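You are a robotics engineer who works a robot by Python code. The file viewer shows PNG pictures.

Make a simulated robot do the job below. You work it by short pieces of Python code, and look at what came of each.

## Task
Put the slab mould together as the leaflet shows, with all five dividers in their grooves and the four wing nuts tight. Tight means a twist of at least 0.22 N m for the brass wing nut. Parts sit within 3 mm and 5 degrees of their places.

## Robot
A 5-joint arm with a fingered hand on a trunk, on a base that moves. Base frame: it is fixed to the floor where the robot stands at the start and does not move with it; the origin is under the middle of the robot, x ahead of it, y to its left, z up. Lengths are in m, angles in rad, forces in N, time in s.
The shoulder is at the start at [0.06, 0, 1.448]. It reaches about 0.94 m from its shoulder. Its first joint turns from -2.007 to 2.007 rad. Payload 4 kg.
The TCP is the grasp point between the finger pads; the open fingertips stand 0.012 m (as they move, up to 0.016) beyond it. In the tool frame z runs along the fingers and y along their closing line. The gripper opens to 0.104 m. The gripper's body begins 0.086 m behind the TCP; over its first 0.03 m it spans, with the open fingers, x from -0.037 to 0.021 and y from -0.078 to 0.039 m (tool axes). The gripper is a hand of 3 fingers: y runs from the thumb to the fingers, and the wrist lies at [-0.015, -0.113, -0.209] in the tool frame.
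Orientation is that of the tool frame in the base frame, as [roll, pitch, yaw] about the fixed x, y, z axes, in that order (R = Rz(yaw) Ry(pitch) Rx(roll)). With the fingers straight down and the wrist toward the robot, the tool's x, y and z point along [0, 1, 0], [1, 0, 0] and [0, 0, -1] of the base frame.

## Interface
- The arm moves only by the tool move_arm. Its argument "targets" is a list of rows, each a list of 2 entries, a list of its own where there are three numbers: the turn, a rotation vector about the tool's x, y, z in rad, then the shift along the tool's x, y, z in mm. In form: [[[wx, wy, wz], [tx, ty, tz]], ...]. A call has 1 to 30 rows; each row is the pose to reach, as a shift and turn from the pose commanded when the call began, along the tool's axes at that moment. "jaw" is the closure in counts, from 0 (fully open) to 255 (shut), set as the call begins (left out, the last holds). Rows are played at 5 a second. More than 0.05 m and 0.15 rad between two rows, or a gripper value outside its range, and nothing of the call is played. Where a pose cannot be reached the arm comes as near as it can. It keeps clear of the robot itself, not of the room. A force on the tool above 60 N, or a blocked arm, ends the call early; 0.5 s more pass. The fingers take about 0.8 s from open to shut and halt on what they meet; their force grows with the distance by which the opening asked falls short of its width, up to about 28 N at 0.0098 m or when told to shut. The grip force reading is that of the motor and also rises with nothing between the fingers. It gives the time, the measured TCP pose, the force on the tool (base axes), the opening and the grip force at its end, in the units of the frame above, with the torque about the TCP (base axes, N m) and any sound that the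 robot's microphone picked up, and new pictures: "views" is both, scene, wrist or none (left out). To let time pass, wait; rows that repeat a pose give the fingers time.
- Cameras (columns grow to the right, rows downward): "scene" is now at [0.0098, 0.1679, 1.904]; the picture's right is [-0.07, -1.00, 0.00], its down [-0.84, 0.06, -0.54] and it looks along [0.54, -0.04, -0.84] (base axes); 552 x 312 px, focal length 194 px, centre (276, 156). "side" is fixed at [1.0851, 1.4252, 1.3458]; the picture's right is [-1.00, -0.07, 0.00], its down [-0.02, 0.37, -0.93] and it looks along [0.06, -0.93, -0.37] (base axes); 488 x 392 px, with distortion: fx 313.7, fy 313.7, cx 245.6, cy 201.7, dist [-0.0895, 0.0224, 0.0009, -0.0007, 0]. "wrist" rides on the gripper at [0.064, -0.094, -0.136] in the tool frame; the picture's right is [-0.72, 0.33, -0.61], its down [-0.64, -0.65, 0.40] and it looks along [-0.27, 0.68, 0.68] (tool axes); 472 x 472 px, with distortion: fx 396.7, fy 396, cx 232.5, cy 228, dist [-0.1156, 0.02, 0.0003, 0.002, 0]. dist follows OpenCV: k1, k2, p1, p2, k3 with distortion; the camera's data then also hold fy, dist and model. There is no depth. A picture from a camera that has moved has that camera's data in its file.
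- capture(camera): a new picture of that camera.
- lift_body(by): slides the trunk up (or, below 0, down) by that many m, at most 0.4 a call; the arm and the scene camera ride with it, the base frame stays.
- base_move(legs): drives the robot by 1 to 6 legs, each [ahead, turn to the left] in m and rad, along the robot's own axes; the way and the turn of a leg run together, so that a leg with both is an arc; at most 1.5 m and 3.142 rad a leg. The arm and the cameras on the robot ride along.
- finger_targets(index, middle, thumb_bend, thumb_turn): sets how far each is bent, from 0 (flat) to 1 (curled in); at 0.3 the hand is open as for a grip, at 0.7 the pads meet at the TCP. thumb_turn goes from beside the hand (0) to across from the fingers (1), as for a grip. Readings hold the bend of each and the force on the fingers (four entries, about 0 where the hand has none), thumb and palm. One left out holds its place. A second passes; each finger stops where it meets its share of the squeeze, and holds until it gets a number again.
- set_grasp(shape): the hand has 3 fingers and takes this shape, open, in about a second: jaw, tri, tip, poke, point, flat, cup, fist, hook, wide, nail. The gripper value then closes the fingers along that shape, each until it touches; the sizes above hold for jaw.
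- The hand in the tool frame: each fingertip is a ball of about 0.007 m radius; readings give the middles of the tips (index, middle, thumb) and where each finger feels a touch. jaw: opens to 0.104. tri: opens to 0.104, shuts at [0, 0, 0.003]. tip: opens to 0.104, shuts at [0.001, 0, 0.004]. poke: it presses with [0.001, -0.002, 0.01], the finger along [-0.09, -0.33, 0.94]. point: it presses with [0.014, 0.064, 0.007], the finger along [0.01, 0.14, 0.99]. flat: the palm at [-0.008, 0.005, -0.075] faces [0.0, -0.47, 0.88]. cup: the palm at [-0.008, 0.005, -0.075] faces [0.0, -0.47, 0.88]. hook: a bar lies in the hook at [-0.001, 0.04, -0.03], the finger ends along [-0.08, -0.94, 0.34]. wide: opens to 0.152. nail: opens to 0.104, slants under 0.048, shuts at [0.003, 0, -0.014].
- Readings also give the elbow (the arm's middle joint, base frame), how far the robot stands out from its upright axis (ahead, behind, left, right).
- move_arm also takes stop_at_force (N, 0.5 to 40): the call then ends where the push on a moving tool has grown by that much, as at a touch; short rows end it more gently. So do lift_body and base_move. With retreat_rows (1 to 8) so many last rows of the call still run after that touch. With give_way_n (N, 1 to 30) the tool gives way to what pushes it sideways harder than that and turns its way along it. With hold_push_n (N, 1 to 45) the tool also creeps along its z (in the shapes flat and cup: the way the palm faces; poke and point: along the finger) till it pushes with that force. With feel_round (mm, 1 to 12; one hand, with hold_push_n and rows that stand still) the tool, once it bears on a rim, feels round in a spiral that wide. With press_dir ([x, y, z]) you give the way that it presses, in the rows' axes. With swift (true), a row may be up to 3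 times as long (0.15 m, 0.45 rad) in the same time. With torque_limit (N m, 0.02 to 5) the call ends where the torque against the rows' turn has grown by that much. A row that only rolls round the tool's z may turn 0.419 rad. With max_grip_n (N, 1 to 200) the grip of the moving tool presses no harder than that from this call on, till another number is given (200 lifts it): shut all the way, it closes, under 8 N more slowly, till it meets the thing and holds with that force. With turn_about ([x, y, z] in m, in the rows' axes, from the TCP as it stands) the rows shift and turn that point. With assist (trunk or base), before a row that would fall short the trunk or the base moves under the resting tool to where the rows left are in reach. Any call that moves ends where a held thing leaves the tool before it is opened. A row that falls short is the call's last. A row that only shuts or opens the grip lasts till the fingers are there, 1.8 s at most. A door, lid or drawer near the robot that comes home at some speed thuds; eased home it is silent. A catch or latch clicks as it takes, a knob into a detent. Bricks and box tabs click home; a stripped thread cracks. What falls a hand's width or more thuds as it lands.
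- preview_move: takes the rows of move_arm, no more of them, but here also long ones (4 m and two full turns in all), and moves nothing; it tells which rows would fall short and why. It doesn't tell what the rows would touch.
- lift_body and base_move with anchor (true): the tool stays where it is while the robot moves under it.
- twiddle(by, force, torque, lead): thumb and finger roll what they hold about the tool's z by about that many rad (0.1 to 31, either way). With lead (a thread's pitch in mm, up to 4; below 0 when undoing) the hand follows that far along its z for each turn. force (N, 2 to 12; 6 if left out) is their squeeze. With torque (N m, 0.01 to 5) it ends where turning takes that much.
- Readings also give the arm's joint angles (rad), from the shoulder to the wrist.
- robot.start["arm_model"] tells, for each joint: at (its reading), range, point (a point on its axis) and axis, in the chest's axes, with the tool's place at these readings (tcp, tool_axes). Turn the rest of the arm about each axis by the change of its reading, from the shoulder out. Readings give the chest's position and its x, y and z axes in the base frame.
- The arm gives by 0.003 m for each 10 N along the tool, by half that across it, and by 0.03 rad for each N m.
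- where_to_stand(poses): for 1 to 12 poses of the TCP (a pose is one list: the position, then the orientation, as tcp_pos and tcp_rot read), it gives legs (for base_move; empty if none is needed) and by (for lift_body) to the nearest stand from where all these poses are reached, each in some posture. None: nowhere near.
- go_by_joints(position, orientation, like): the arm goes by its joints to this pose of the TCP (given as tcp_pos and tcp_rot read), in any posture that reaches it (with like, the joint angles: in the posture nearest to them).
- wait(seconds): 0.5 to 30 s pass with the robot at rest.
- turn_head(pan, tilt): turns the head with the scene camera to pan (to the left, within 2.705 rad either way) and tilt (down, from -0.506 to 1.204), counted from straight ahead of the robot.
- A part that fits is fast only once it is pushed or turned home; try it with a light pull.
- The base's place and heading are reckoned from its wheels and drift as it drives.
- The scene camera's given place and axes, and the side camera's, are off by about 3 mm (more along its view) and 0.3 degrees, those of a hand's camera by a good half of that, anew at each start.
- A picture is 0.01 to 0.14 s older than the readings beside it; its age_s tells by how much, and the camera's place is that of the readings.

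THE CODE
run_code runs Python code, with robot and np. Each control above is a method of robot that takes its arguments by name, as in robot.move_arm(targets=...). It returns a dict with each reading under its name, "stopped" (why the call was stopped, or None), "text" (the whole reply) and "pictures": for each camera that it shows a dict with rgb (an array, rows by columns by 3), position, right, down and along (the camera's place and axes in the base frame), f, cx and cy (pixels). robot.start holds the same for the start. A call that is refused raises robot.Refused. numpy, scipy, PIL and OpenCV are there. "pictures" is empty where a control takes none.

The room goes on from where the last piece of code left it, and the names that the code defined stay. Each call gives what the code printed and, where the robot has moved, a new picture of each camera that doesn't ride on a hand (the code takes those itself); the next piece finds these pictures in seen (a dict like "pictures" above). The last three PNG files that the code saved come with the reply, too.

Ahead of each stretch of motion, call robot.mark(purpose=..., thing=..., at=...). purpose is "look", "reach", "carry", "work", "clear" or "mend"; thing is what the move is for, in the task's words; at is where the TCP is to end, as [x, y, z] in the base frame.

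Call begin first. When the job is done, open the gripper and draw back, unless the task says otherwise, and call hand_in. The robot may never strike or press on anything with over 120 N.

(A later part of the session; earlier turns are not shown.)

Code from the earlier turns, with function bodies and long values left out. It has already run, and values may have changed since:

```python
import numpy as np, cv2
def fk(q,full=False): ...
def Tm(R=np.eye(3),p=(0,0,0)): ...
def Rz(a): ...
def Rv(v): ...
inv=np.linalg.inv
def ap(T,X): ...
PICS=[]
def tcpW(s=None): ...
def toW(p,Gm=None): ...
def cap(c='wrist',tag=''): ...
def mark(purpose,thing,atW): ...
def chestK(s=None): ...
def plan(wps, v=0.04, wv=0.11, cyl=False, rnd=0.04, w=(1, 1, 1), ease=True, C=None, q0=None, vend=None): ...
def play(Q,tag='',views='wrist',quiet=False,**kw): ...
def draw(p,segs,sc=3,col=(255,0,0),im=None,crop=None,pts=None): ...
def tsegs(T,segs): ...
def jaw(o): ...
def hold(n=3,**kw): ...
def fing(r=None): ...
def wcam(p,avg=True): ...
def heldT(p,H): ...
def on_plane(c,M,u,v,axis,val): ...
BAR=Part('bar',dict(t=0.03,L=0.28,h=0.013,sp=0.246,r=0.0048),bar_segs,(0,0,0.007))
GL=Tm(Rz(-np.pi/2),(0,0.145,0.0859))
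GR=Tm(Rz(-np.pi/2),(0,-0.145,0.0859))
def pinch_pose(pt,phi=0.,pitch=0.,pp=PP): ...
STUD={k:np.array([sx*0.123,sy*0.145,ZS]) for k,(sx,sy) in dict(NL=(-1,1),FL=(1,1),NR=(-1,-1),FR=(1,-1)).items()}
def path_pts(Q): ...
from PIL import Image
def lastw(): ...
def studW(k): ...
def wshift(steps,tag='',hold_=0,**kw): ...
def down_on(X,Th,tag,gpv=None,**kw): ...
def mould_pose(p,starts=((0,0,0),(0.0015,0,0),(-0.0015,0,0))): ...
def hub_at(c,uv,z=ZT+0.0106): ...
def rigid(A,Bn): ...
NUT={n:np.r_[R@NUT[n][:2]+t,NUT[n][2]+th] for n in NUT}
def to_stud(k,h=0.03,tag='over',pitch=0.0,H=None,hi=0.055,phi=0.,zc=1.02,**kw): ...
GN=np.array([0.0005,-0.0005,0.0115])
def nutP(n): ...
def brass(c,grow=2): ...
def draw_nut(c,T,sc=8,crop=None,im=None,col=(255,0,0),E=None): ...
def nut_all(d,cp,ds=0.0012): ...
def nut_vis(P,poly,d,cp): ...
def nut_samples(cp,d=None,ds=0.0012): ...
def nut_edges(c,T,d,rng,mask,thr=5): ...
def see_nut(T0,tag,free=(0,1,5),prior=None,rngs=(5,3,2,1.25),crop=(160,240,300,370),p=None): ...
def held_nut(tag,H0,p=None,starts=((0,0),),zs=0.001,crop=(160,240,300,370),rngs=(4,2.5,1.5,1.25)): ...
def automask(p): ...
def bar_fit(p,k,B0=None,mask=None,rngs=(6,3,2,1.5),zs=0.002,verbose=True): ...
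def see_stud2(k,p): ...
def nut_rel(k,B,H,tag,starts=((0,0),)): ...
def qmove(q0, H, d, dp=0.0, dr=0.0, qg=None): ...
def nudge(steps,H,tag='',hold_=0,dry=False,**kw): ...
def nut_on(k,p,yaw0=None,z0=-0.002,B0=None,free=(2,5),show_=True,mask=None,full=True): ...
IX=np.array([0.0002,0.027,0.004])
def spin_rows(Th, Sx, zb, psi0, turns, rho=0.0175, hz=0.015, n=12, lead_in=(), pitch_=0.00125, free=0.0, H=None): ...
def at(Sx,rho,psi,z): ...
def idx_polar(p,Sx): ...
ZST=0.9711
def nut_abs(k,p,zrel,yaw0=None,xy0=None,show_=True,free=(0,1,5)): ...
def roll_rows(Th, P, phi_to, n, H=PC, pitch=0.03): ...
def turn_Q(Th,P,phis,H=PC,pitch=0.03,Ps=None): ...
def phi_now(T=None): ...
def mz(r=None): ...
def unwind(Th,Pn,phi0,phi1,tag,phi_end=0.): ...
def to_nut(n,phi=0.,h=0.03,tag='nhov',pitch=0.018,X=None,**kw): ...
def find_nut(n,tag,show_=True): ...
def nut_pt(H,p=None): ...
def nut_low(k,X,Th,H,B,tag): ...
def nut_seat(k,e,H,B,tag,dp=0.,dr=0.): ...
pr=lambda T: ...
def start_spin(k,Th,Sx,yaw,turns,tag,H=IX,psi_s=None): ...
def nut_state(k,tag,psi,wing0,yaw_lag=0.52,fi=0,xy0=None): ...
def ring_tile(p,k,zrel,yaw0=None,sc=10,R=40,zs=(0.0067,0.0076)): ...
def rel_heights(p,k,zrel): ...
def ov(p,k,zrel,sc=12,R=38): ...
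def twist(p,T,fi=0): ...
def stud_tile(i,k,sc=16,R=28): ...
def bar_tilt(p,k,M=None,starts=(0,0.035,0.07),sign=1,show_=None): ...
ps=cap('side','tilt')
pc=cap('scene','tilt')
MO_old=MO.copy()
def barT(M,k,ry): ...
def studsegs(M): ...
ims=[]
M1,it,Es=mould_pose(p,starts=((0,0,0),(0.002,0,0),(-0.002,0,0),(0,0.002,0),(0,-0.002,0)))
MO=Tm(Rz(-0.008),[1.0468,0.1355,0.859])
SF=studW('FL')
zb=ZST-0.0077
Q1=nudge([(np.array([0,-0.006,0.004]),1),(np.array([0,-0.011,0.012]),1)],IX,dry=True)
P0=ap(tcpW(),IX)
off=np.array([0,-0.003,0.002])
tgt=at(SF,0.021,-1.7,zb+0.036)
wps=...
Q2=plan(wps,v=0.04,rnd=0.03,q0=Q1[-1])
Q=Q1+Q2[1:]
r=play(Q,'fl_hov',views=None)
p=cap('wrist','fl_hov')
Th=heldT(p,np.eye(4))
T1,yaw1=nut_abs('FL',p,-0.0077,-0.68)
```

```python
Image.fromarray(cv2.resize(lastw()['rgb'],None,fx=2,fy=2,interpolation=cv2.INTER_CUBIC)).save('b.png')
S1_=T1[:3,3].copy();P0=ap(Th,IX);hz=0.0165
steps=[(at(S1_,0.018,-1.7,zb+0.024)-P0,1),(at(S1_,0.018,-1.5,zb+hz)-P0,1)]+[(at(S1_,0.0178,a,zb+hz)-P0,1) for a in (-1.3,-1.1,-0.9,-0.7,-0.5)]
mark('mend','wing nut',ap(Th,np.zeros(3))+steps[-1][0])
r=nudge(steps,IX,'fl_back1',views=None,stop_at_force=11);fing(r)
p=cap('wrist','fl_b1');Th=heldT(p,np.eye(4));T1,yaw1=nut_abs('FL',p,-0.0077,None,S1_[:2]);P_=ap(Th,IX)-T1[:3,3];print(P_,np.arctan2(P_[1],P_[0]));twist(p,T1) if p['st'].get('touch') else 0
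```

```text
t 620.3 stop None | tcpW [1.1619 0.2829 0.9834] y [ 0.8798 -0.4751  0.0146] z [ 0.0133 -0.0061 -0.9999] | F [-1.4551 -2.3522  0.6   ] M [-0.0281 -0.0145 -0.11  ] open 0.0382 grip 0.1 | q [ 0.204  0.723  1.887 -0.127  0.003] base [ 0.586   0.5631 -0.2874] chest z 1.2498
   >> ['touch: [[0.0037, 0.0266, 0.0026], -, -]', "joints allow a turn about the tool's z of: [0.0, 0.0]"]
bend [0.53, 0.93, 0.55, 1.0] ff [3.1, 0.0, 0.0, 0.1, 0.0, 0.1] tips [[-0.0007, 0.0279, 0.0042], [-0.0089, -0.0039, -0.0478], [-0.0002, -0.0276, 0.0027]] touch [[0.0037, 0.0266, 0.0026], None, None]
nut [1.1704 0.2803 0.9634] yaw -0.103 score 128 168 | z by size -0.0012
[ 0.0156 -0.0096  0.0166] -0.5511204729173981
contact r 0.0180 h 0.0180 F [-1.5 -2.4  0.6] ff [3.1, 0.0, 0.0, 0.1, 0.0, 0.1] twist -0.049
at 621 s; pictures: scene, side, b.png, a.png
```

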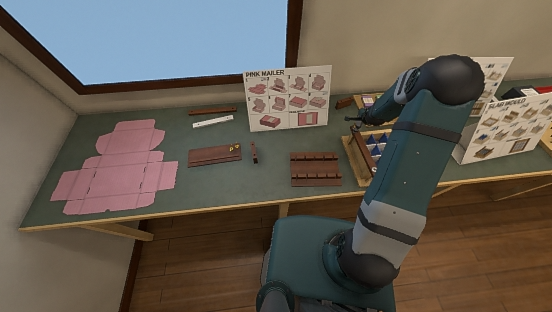

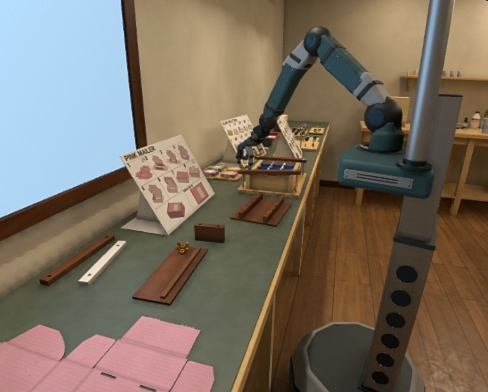

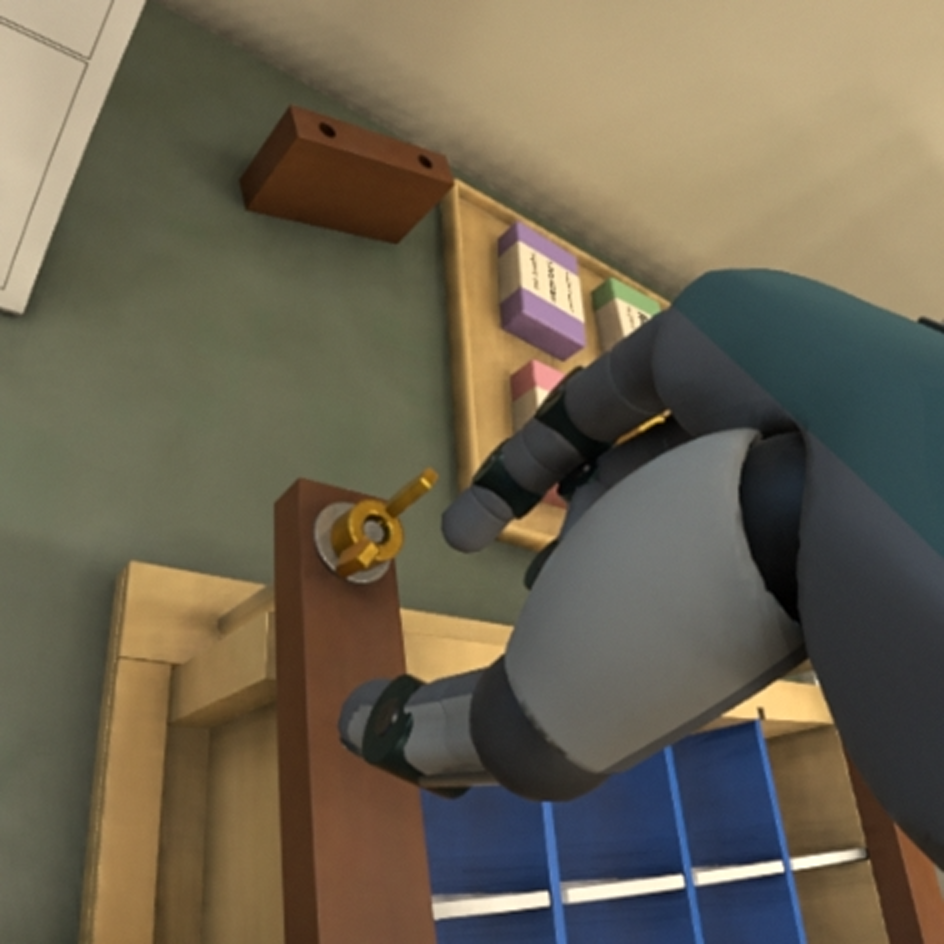

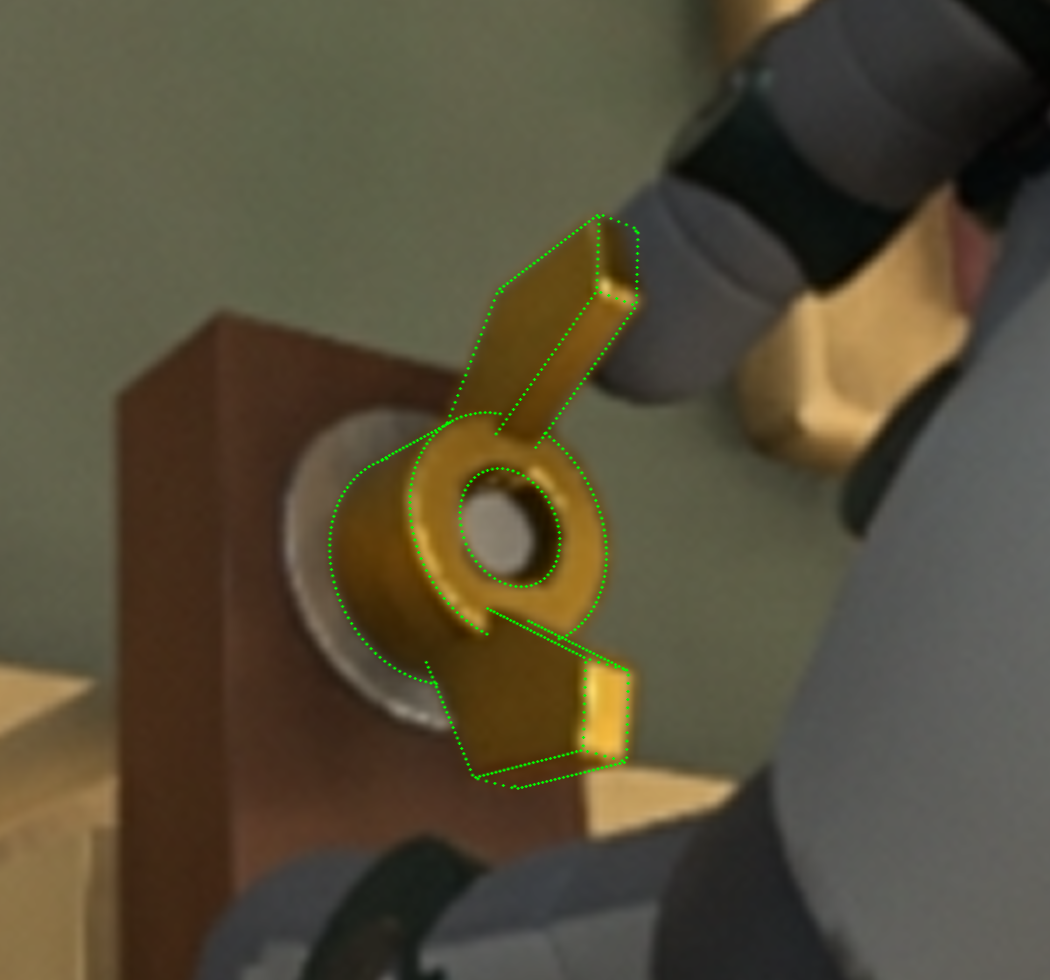

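```python
S1_=np.array([1.171,0.2802,0.9634]);P0=ap(Th,IX);N=13;psi=-0.53
steps=[(at(S1_,0.0175,psi+5.72*i/N,zb+hz-0.0005+0.00114*i/N)-P0,1) for i in range(1,N+1)];psi+=5.72
r=nudge(steps,IX,'fl_back2',views=None);fing(r)
p=cap('wrist','fl_b2');Th=heldT(p,np.eye(4));T1,yaw1=nut_abs('FL',p,-0.0064,None,S1_[:2]);P_=ap(Th,IX)-T1[:3,3];print(P_,np.arctan2(P_[1],P_[0]))
def looks(tag=''):
    ps=cap('side',tag);pc=cap('scene',tag)
    Image.fromarray(np.hstack([cv2.resize(ps['rgb'][135:209,228:318],None,fx=10,fy=10,interpolation=cv2.INTER_CUBIC),cv2.resize(pc['rgb'][118:192,338:428],None,fx=10,fy=10,interpolation=cv2.INTER_CUBIC)])).save('b.png')
looks('fl_back')
```

```text
t 625.3 stop None | tcpW [1.1523 0.2817 0.9864] y [ 0.8759 -0.4822  0.0166] z [ 0.0155 -0.0062 -0.9999] | F [-9.17    8.1854  5.3   ] M [-0.0599 -0.0701  0.09  ] open 0.0347 grip 0.0 | q [ 0.215  0.71   1.911 -0.141  0.002] base [ 0.5859  0.5631 -0.2874] chest z 1.2485
   >> ['touch: [[-0.0019, 0.0279, 0.0038], -, -]', "joints allow a turn about the tool's z of: [0.0, 0.0]"]
bend [0.61, 0.93, 0.55, 1.0] ff [13.2, 0.1, 0.0, 0.0, 0.0, 0.0] tips [[-0.0003, 0.0196, 0.0032], [-0.0089, -0.0039, -0.0478], [0.0014, -0.0274, 0.0026]] touch [[-0.0019, 0.0279, 0.0038], None, None]
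nut [1.1709 0.2805 0.9647] yaw 2.176 score 90 113 | z by size 0.0006
[ 0.0057 -0.0111  0.0177] -1.0934406367959024
at 625 s; pictures: scene, side, a.png, b.png
```

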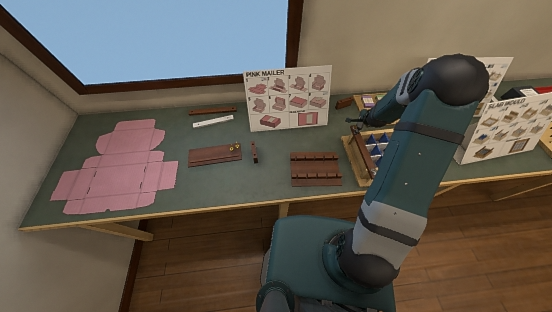

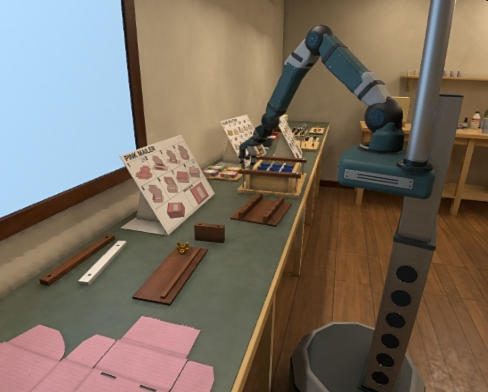

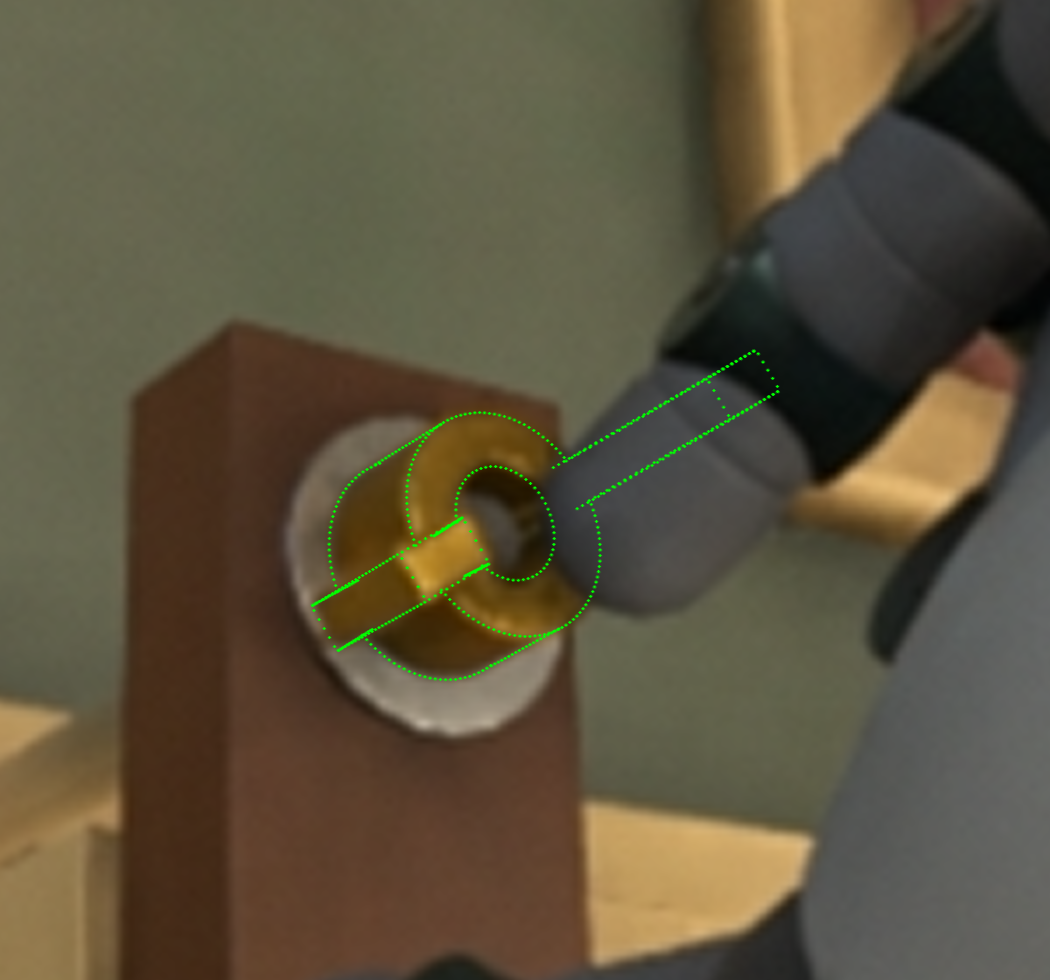

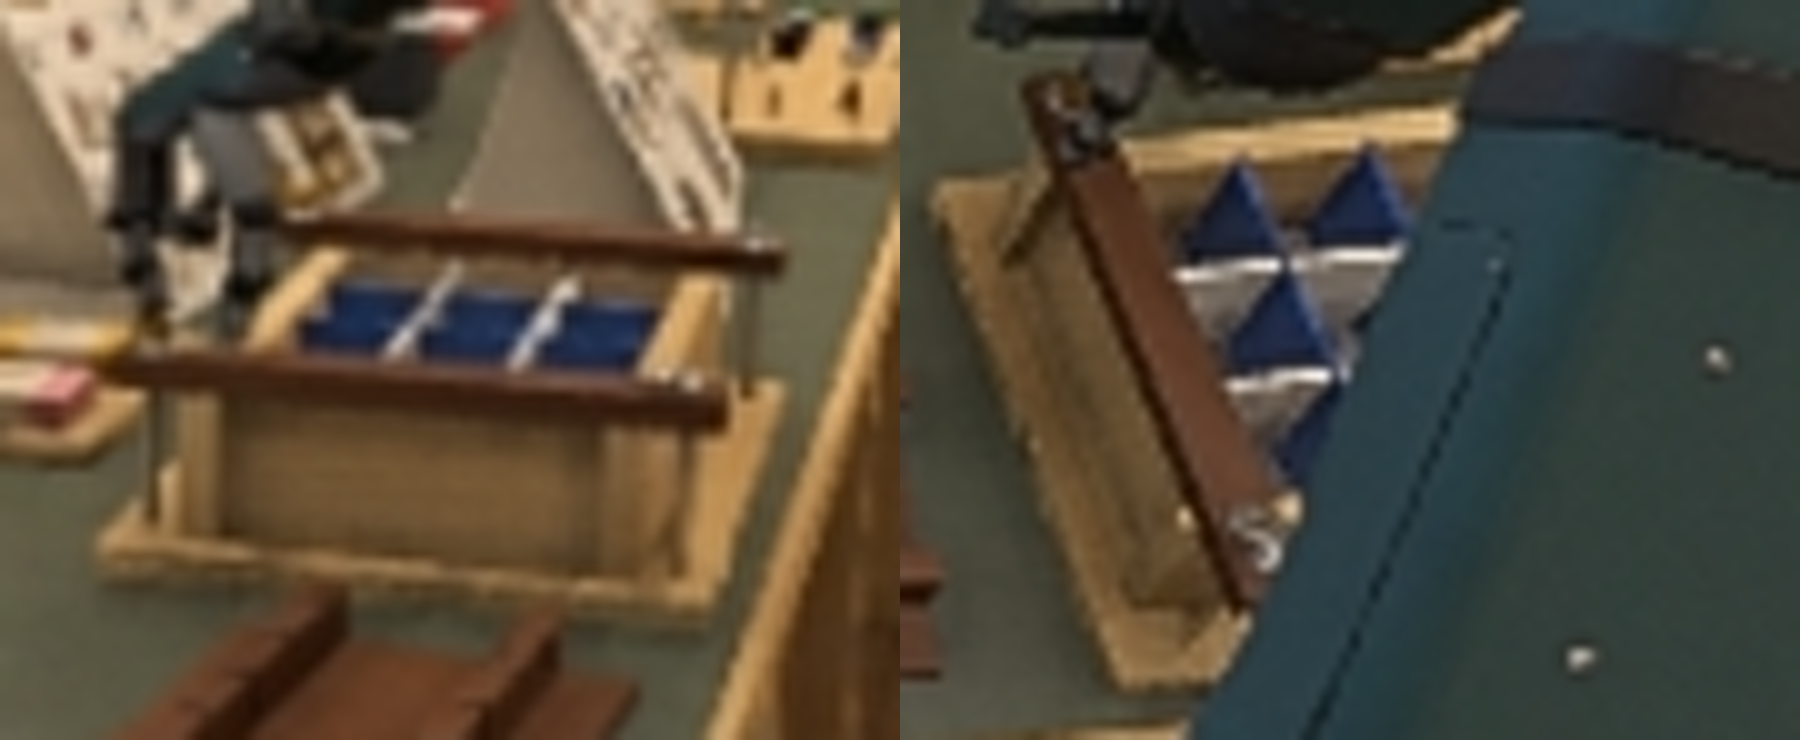

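```python
print(GN,nutP(3),NUT[3],NUT[4])
def to_nut2(n,Q1,phi=0.,h=0.03,tag='nhov',pitch=0.018,**kw):
    X=nutP(n);gp_=GN;T0=chestK()@fk(Q1[-1]);P0=ap(T0,gp_);near=P0[0]<1.0;right=P0[1]<0.1;zc=1.015
    wps=[pinch_pose((P0[0]+(0.025 if near else -0.003),P0[1]+0.012,zc),0,0.01,gp_)]
    if right and near: wps+=[pinch_pose((1.0,0.25,zc+.005),0,0.01,gp_)]
    wps+=[pinch_pose((1.05 if near else 1.15,0.45,zc+.003),phi*.2,pitch,gp_),pinch_pose((X[0]-0.03,0.77,0.985),phi*0.8,pitch,gp_),pinch_pose(X+[0,0,h+0.045],phi,pitch,gp_),pinch_pose(X+[0,0,h],phi,pitch,gp_)]
    Q=Q1+plan(wps,v=0.042,rnd=0.06,q0=Q1[-1])[1:];P=path_pts(Q);print(len(Q),'z over block',P[(P[:,1]>0.68)&(P[:,1]<0.84)][:,2].min(),P[:6].round(3))
    return Q
Q1=nudge([(np.array([-0.005,0.005,0.006]),1),(np.array([-0.006,0.006,0.02]),1)],IX,dry=True)
Q=to_nut2(3,Q1)
mark('reach','wing nut',nutP(3))
r=play(Q,'n3_hov',views=None,jaw=jaw(0.035));fing(r)
T,Tz,Th=find_nut(3,'n3_hov')
Image.fromarray(cv2.resize(lastw()['rgb'],None,fx=2,fy=2,interpolation=cv2.INTER_CUBIC)).save('b.png');
ps=cap('side','x');pc=cap('scene','x')
Image.fromarray(np.hstack([cv2.resize(ps['rgb'][135:209,228:318],None,fx=10,fy=10,interpolation=cv2.INTER_CUBIC),cv2.resize(pc['rgb'][118:192,338:438],None,fx=10,fy=10,interpolation=cv2.INTER_CUBIC)])).save('c.png')
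```

```text
[ 0.0005 -0.0005  0.0115] [1.1918 0.8856 0.8674] [ 1.1918  0.8856 -0.0707] [1.2036 0.8589 0.0888]
21 z over block 0.9782829049324671 [[1.152 0.282 0.986]
 [1.147 0.287 0.992]
 [1.146 0.288 1.006]
 [1.144 0.296 1.02 ]
 [1.145 0.328 1.027]
 [1.147 0.369 1.028]]
t 629.8 stop None | tcpW [1.1967 0.8814 0.9094] y [0.8673 0.4975 0.0176] z [ 0.0153  0.0088 -0.9998] | F [0.4786 0.1758 0.2   ] M [0.0198 0.0031 0.    ] open 0.0326 grip 0.0 | q [-0.812  1.018  1.555 -0.094  0.002] base [ 0.586   0.5631 -0.2874] chest z 1.2486
   >> ["joints allow a turn about the tool's z of: [0.0, 0.0]"]
bend [0.55, 0.93, 0.57, 1.0] ff [0.0, 0.0, 0.0, 0.1, 0.0, 0.1] tips [[0.0001, 0.025, 0.0049], [-0.0089, -0.0039, -0.0478], [0.0005, -0.0269, 0.0027]] touch None
nut [1.1897 0.8845 0.8674] yaw -0.086 rel -0.607 score 119 165 in tool [ 0.0063 -0.0061  0.0421] by size [ 0.0061 -0.0058  0.0427]
at 630 s; pictures: scene, side, a.png, b.png, c.png
```

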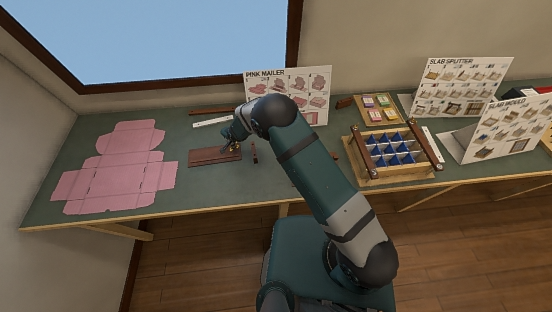

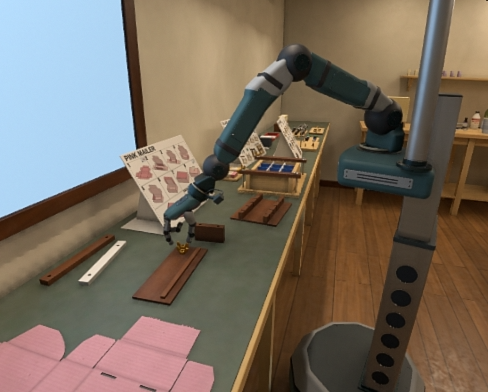

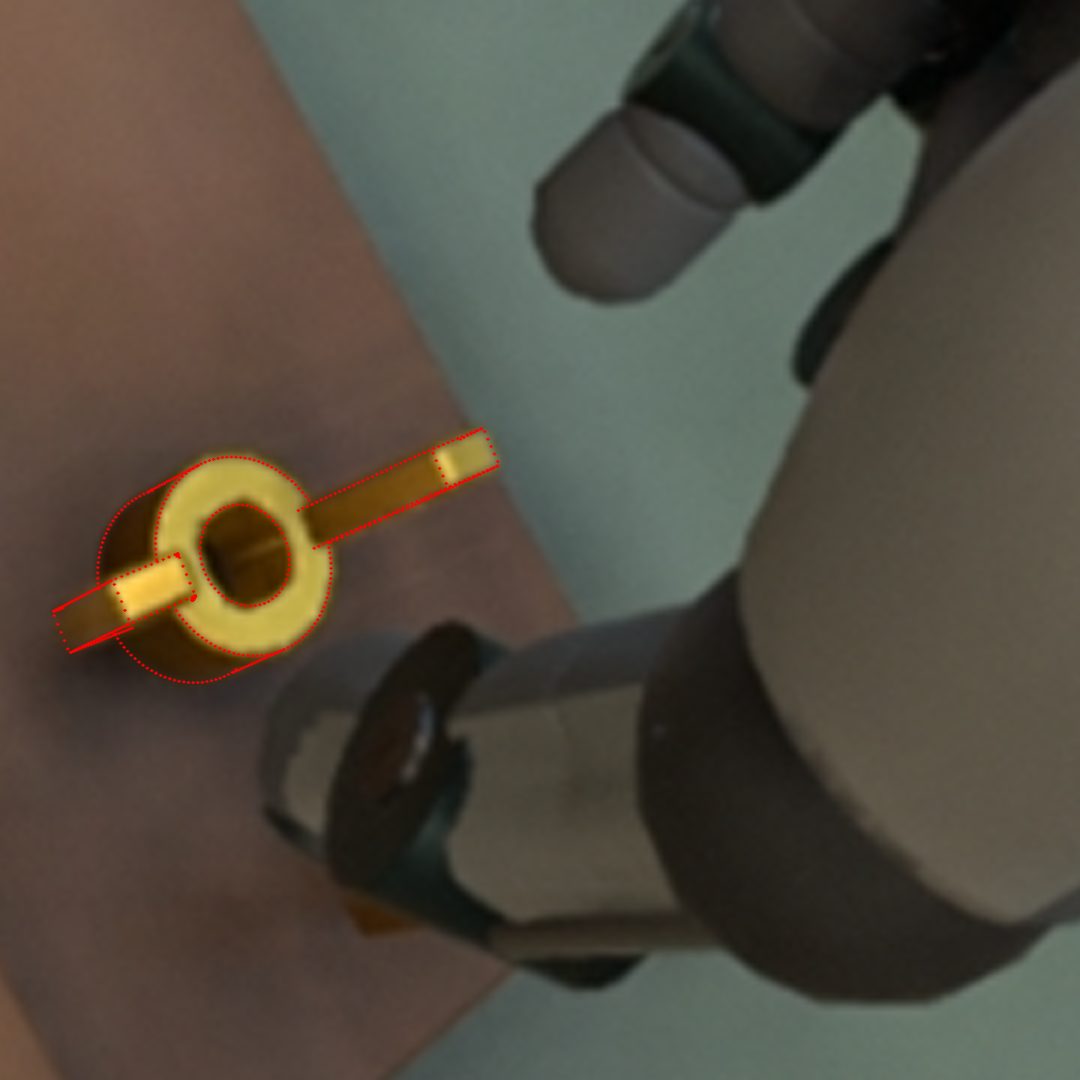

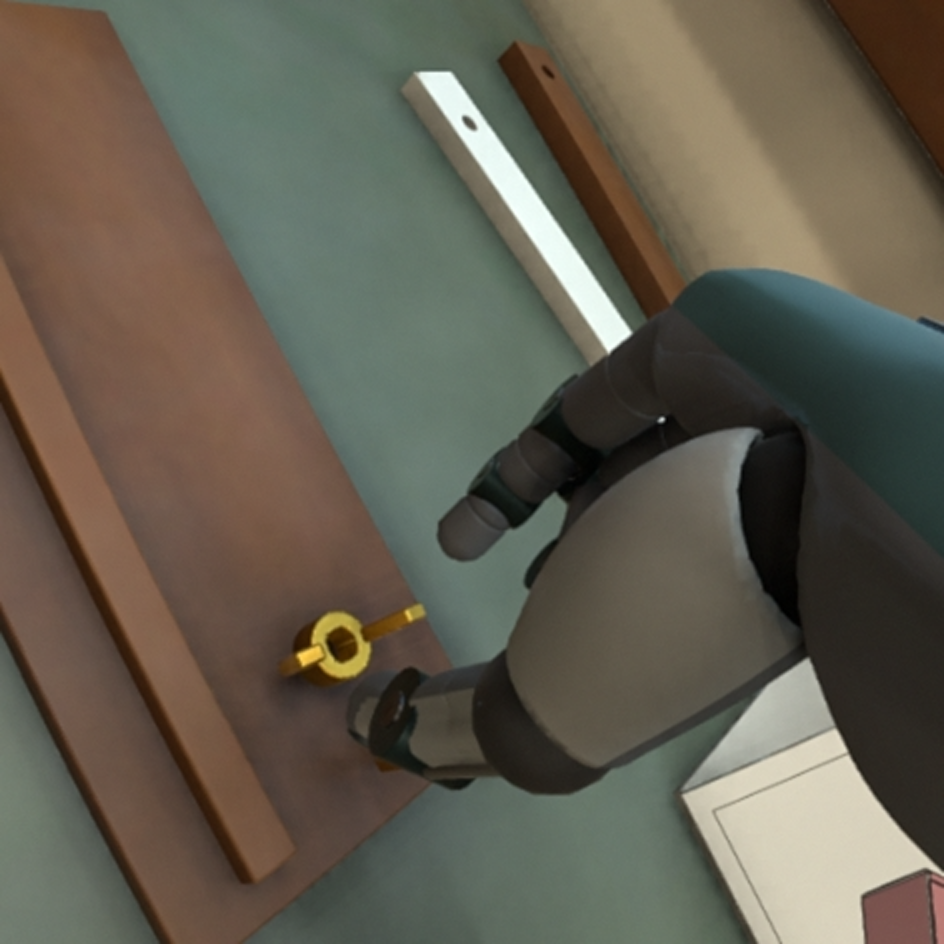

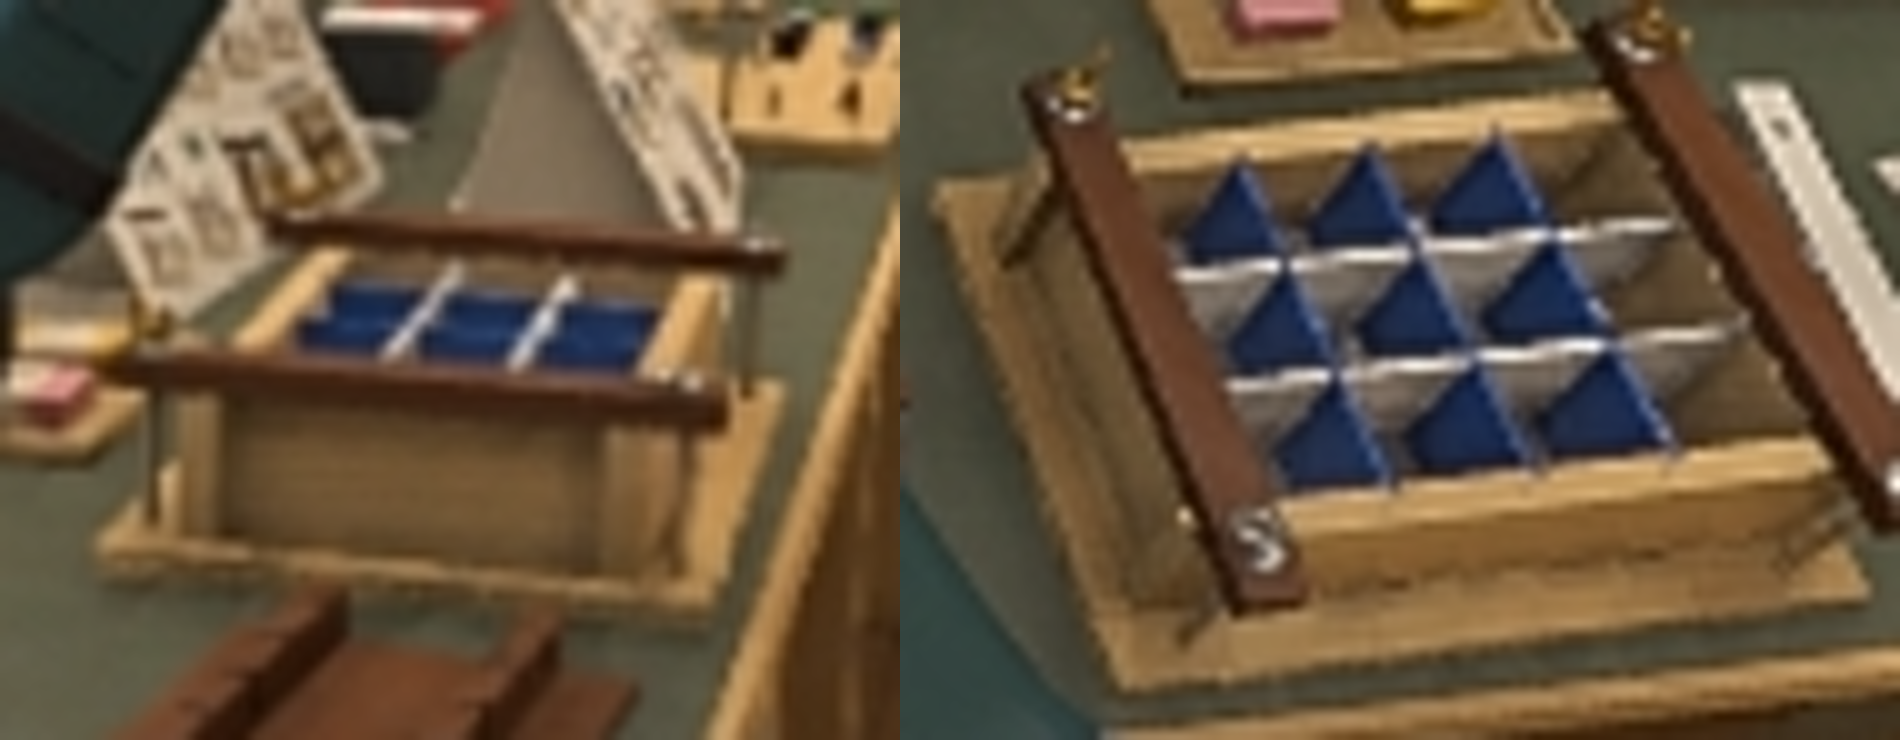

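```python
c=wcam(lastw());I4=np.eye(4)
for uv in ((0,126),(146.5,424),(126,441)):
    print([on_plane(c,Tm(p=[0,0,z]),uv[0],uv[1],2,0).round(4) for z in (0.8732,0.8674)])
X=(T[:3,3]+Tz[:3,3])/2;print(X,'thumb centre',X+Th[:3,:3]@[0,-0.026,0],'index',X+Th[:3,:3]@[0,0.026,0])
for i in (286,287,288): s=PICS[i]['st'];print(PICS[i]['tag'],s['opening'],s['fingertips'],s.get('touch'))
```

```text
[array([1.1531, 1.005 , 0.    ]), array([1.1557, 1.0089, 0.    ])]
[array([1.1571, 0.8504, 0.    ]), array([1.1598, 0.8491, 0.    ])]
[array([1.1456, 0.8497, 0.    ]), array([1.1479, 0.8483, 0.    ])]
[1.19   0.8845 0.8671] thumb centre [1.1674 0.8716 0.8666] index [1.2125 0.8975 0.8676]
n2_down 0.033 [[-0.001, 0.0232, 0.0041], [-0.0078, -0.0028, -0.0465], [0.0001, -0.0245, 0.0033]] None
n2_grip 0.0131 [[0.0003, 0.0121, 0.0035], [-0.0083, -0.0024, -0.0568], [0.0, -0.0153, 0.0031]] [[0.0013, 0.0066, 0.0039], None, [0.0007, -0.0084, 0.0029]]
n2_lift 0.0119 [[0.0003, 0.0121, 0.0035], [-0.0076, -0.0015, -0.0587], [0.0008, -0.0137, 0.0031]] [[0.0013, 0.0079, 0.0047], None, [0.0, -0.009, 0.003]]
at 630 s; pictures: none, as the robot has not moved
```

```python
r=down_on(X,Th,'n3_down',gpv=np.array([0.0002,-0.0008,0.0124]))
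T,Tz,Th=find_nut(3,'n3_down')
e=ap(inv(Th),T[:3,3])-np.array([0.0002,-0.0008,0.0124]);print('e',e)
if np.hypot(e[0],e[1])<0.0022 and abs(ap(inv(Th),Tz[:3,3])[2]-0.0124)<0.003:
    r=hold(5,jaw=255,max_grip_n=8,tag='n3_grip',views=None);fing(r)
    H,Th=held_nut('n3_grip',inv(Th)@T,starts=[(0,0),(-.15,0),(-.3,0),(0.15,0)])
```

```text
d [-0.007   0.0029 -0.0301]
t 630.9 stop None | tcpW [1.1903 0.8851 0.8799] y [0.8633 0.5044 0.0166] z [ 0.0138  0.0092 -0.9999] | F [0.6608 0.3054 2.6   ] M [-0.0222  0.0775  0.02  ] open 0.0326 grip 0.1 | q [-0.82   1.08   1.534 -0.138  0.003] base [ 0.586   0.5631 -0.2874] chest z 1.2486
   >> ['touch: [-, -, [0.0039, -0.0295, 0.0119]]', "joints allow a turn about the tool's z of: [0.0, 0.0]"]
bend [0.55, 0.93, 0.57, 1.0] ff [0.1, 0.0, 0.0, 0.0, 2.5, 0.0] tips [[0.0001, 0.025, 0.0049], [-0.0089, -0.0039, -0.0478], [0.0, -0.0249, 0.0031]] touch [None, None, [0.0039, -0.0295, 0.0119]]
nut [1.1893 0.8847 0.8674] yaw -0.083 rel -0.612 score 121 162 in tool [ 0.0004 -0.0022  0.0128] by size [ 0.0005 -0.0023  0.0126]
e [ 0.0002 -0.0014  0.0004]
t 632.9 stop None | tcpW [1.1884 0.8841 0.8802] y [0.8633 0.5045 0.0146] z [ 0.0121  0.0082 -0.9999] | F [-2.1738 -0.3388  4.6   ] M [-0.0701  0.0599  0.    ] open 0.0084 grip 8.0 | q [-0.82   1.08   1.536 -0.136  0.003] base [ 0.586   0.5631 -0.2874] chest z 1.2486
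   >> ['mean force: [-1.25, -0.42, 4.04]', 'touch: [[0.0017, 0.0035, 0.0039], -, [0.0013, -0.0163, 0.0071]]', "joints allow a turn about the tool's z of: [0.0, 0.0]"]
bend [0.68, 0.98, 0.63, 1.0] ff [7.3, 0.0, 0.0, 0.0, 11.6, 0.0] tips [[0.0009, 0.0076, 0.0045], [-0.0093, -0.0036, -0.0557], [-0.0004, -0.0183, 0.0028]] touch [[0.0017, 0.0035, 0.0039], None, [0.0013, -0.0163, 0.0071]]
score 92 129 in tool [ 0.0018 -0.0059  0.0128] axis [-0.0073  0.0069 -1.    ] wing [-0.5493  0.8356  0.0099] axisW [-0.0041 -0.0129  0.9999] yc -0.005350000000000001
at 633 s; pictures: scene, side, a.png
```

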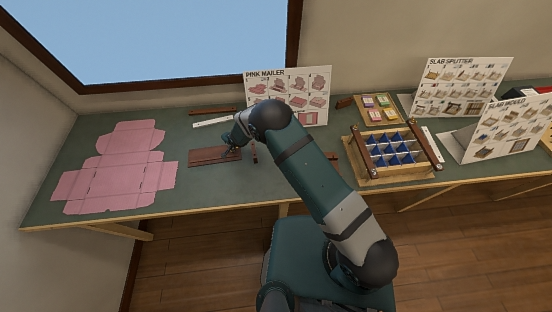

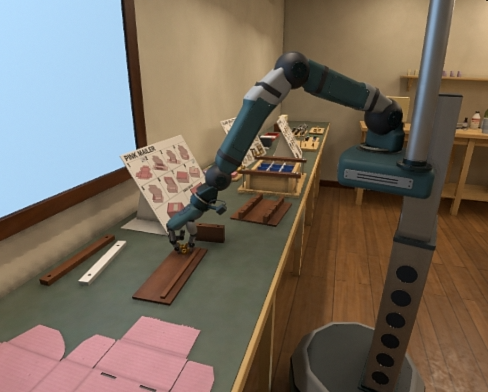

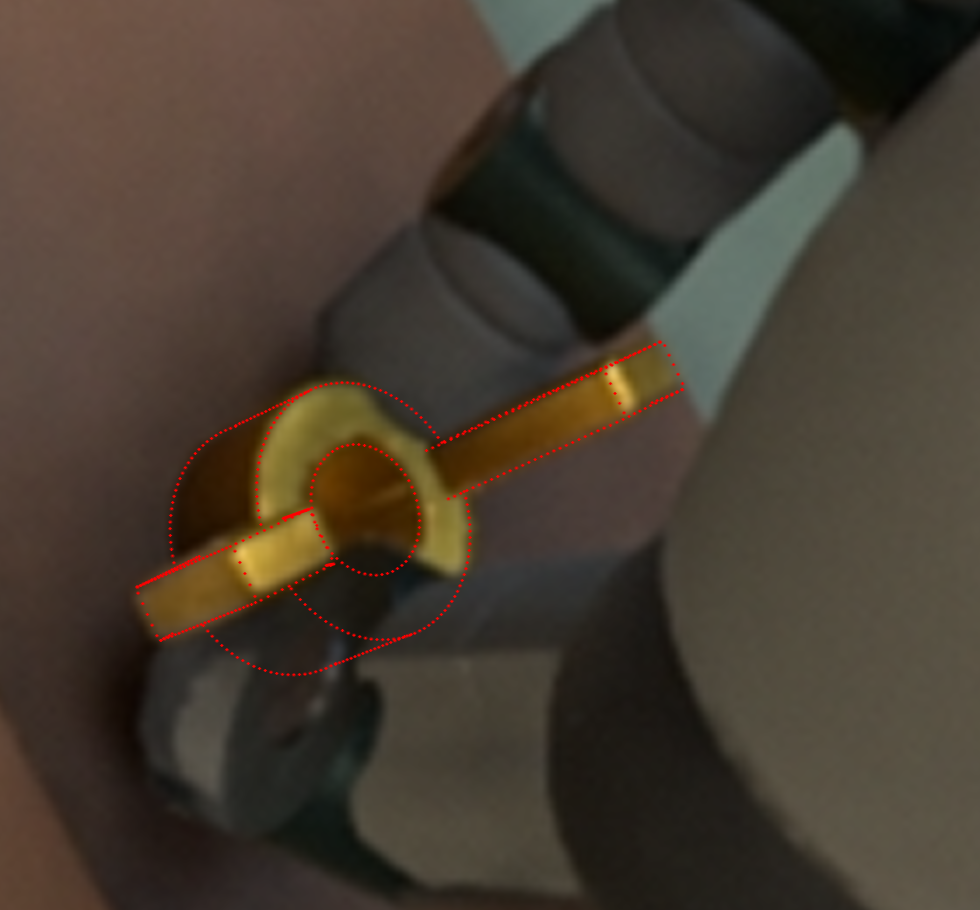

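```python
mark('carry','wing nut',studW('NR')+[0,0,0.012])
r=wshift([((0,0,.004),1),((0,0,.012),1),((0,0,.024),1)],'n3_lift',views=None);fing(r)
H,Th=held_nut('n3_lift',H,starts=[(0,0),(-.15,0),(0.15,0),(0,.1),(0,-.1)])
```

```text
t 634.1 stop None | tcpW [1.1884 0.8852 0.902 ] y [0.8618 0.507  0.0176] z [ 0.0147  0.0098 -0.9998] | F [ 0.0834  0.1142 -0.3   ] M [-0.0349 -0.0358  0.02  ] open 0.0079 grip 7.8 | q [-0.822  1.028  1.564 -0.115  0.003] base [ 0.586   0.5631 -0.2874] chest z 1.2486
   >> ['touch: [[0.0012, 0.0039, 0.0036], -, [0.0002, -0.0126, 0.0031]]', "joints allow a turn about the tool's z of: [0.0, 0.0]"]
bend [0.67, 1.0, 0.63, 1.0] ff [8.3, 0.0, 0.0, 0.0, 8.3, 0.0] tips [[0.0011, 0.009, 0.0054], [-0.0094, -0.0038, -0.057], [-0.0004, -0.0183, 0.0028]] touch [[0.0012, 0.0039, 0.0036], None, [0.0002, -0.0126, 0.0031]]
score 103 136 in tool [ 0.0014 -0.0053  0.0133] axis [ 0.0087  0.0176 -0.9998] wing [-0.5457  0.8379  0.0101] axisW [-0.0043  0.0057  0.9999] yc -0.0046500000000000005
at 634 s; pictures: scene, side, a.png
```

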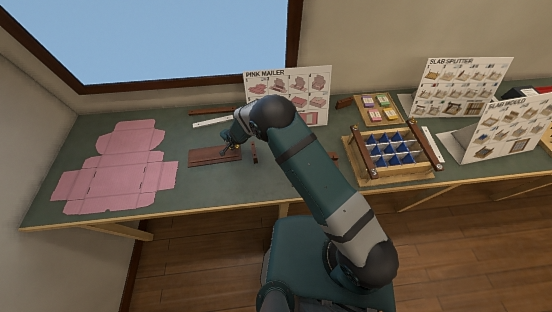

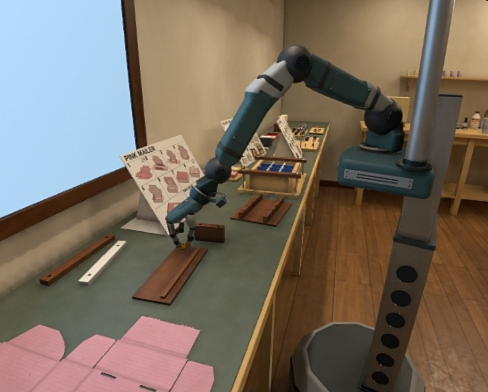

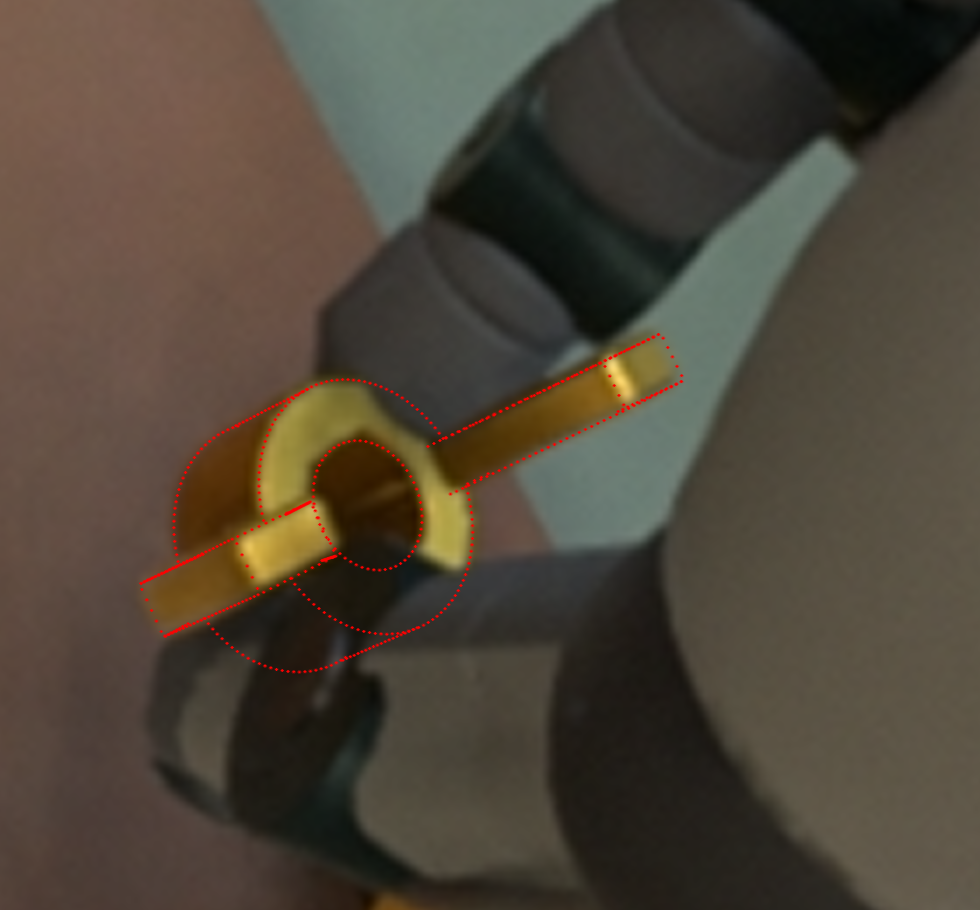

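```python
HW=H[:3,3].copy()
r=to_stud('NR',h=0.027,tag='n3_over',pitch=0.02,phi=-0.003,H=HW,hi=0.045,zc=1.02,views=None);fing(r)
H,Th=held_nut('n3_over',H,starts=[(0,0),(-.15,0),(0.15,0)])
Image.fromarray(cv2.resize(lastw()['rgb'],None,fx=2,fy=2,interpolation=cv2.INTER_CUBIC)).save('b.png')
B,X=see_stud2('NR',lastw());print(X,studW('NR'),ap(inv(B),X))
```

```text
29 z over block 0.9942565530618812 J4 1.564 2.4924708773891093
t 640.1 stop None | tcpW [ 0.9246 -0.0141  1.0097] y [ 0.4337 -0.901   0.0106] z [ 0.0046 -0.0095 -0.9999] | F [-0.1976 -0.0308  0.2   ] M [0.0281 0.0145 0.    ] open 0.0079 grip 7.6 | q [ 0.838  0.756  1.714  0.016 -0.003] base [ 0.586   0.5631 -0.2874] chest z 1.2486
   >> ['touch: [[0.0013, 0.0041, 0.0044], -, [0.0014, -0.0136, 0.0028]]', "joints allow a turn about the tool's z of: [0.0, 0.0]"]
bend [0.68, 1.0, 0.63, 1.0] ff [8.7, 0.0, 0.0, 0.0, 9.0, 0.1] tips [[0.0013, 0.0083, 0.0037], [-0.0089, -0.0027, -0.0581], [0.0007, -0.018, 0.0027]] touch [[0.0013, 0.0041, 0.0044], None, [0.0014, -0.0136, 0.0028]]
score 91 134 in tool [ 0.0025 -0.0056  0.0129] axis [-0.0018  0.0282 -0.9996] wing [-0.5686  0.8223  0.0244] axisW [ 0.0067 -0.0152  0.9999] yc -0.004849999999999999
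n [340] median |res| 0.05 px x=0.0001(0.0001) y=0.0003(0.0001) z=0.0002(0.0002) rz=-0.0024(0.0003)
bar-based [ 0.9223 -0.007   0.9711] washer [ 0.9237 -0.0085  0.9631] 0.01201001255166765
disc [ 0.924  -0.0077  0.9711] 6.362576549570143e-05 20
disc [ 0.924  -0.0077  0.9711] 6.414235361526912e-05 19
[ 0.924  -0.0077  0.9711] [ 0.9226 -0.0085  0.971 ] [-0.0005 -0.1217  0.025 ]
at 640 s; pictures: scene, side, b.png, a.png
```

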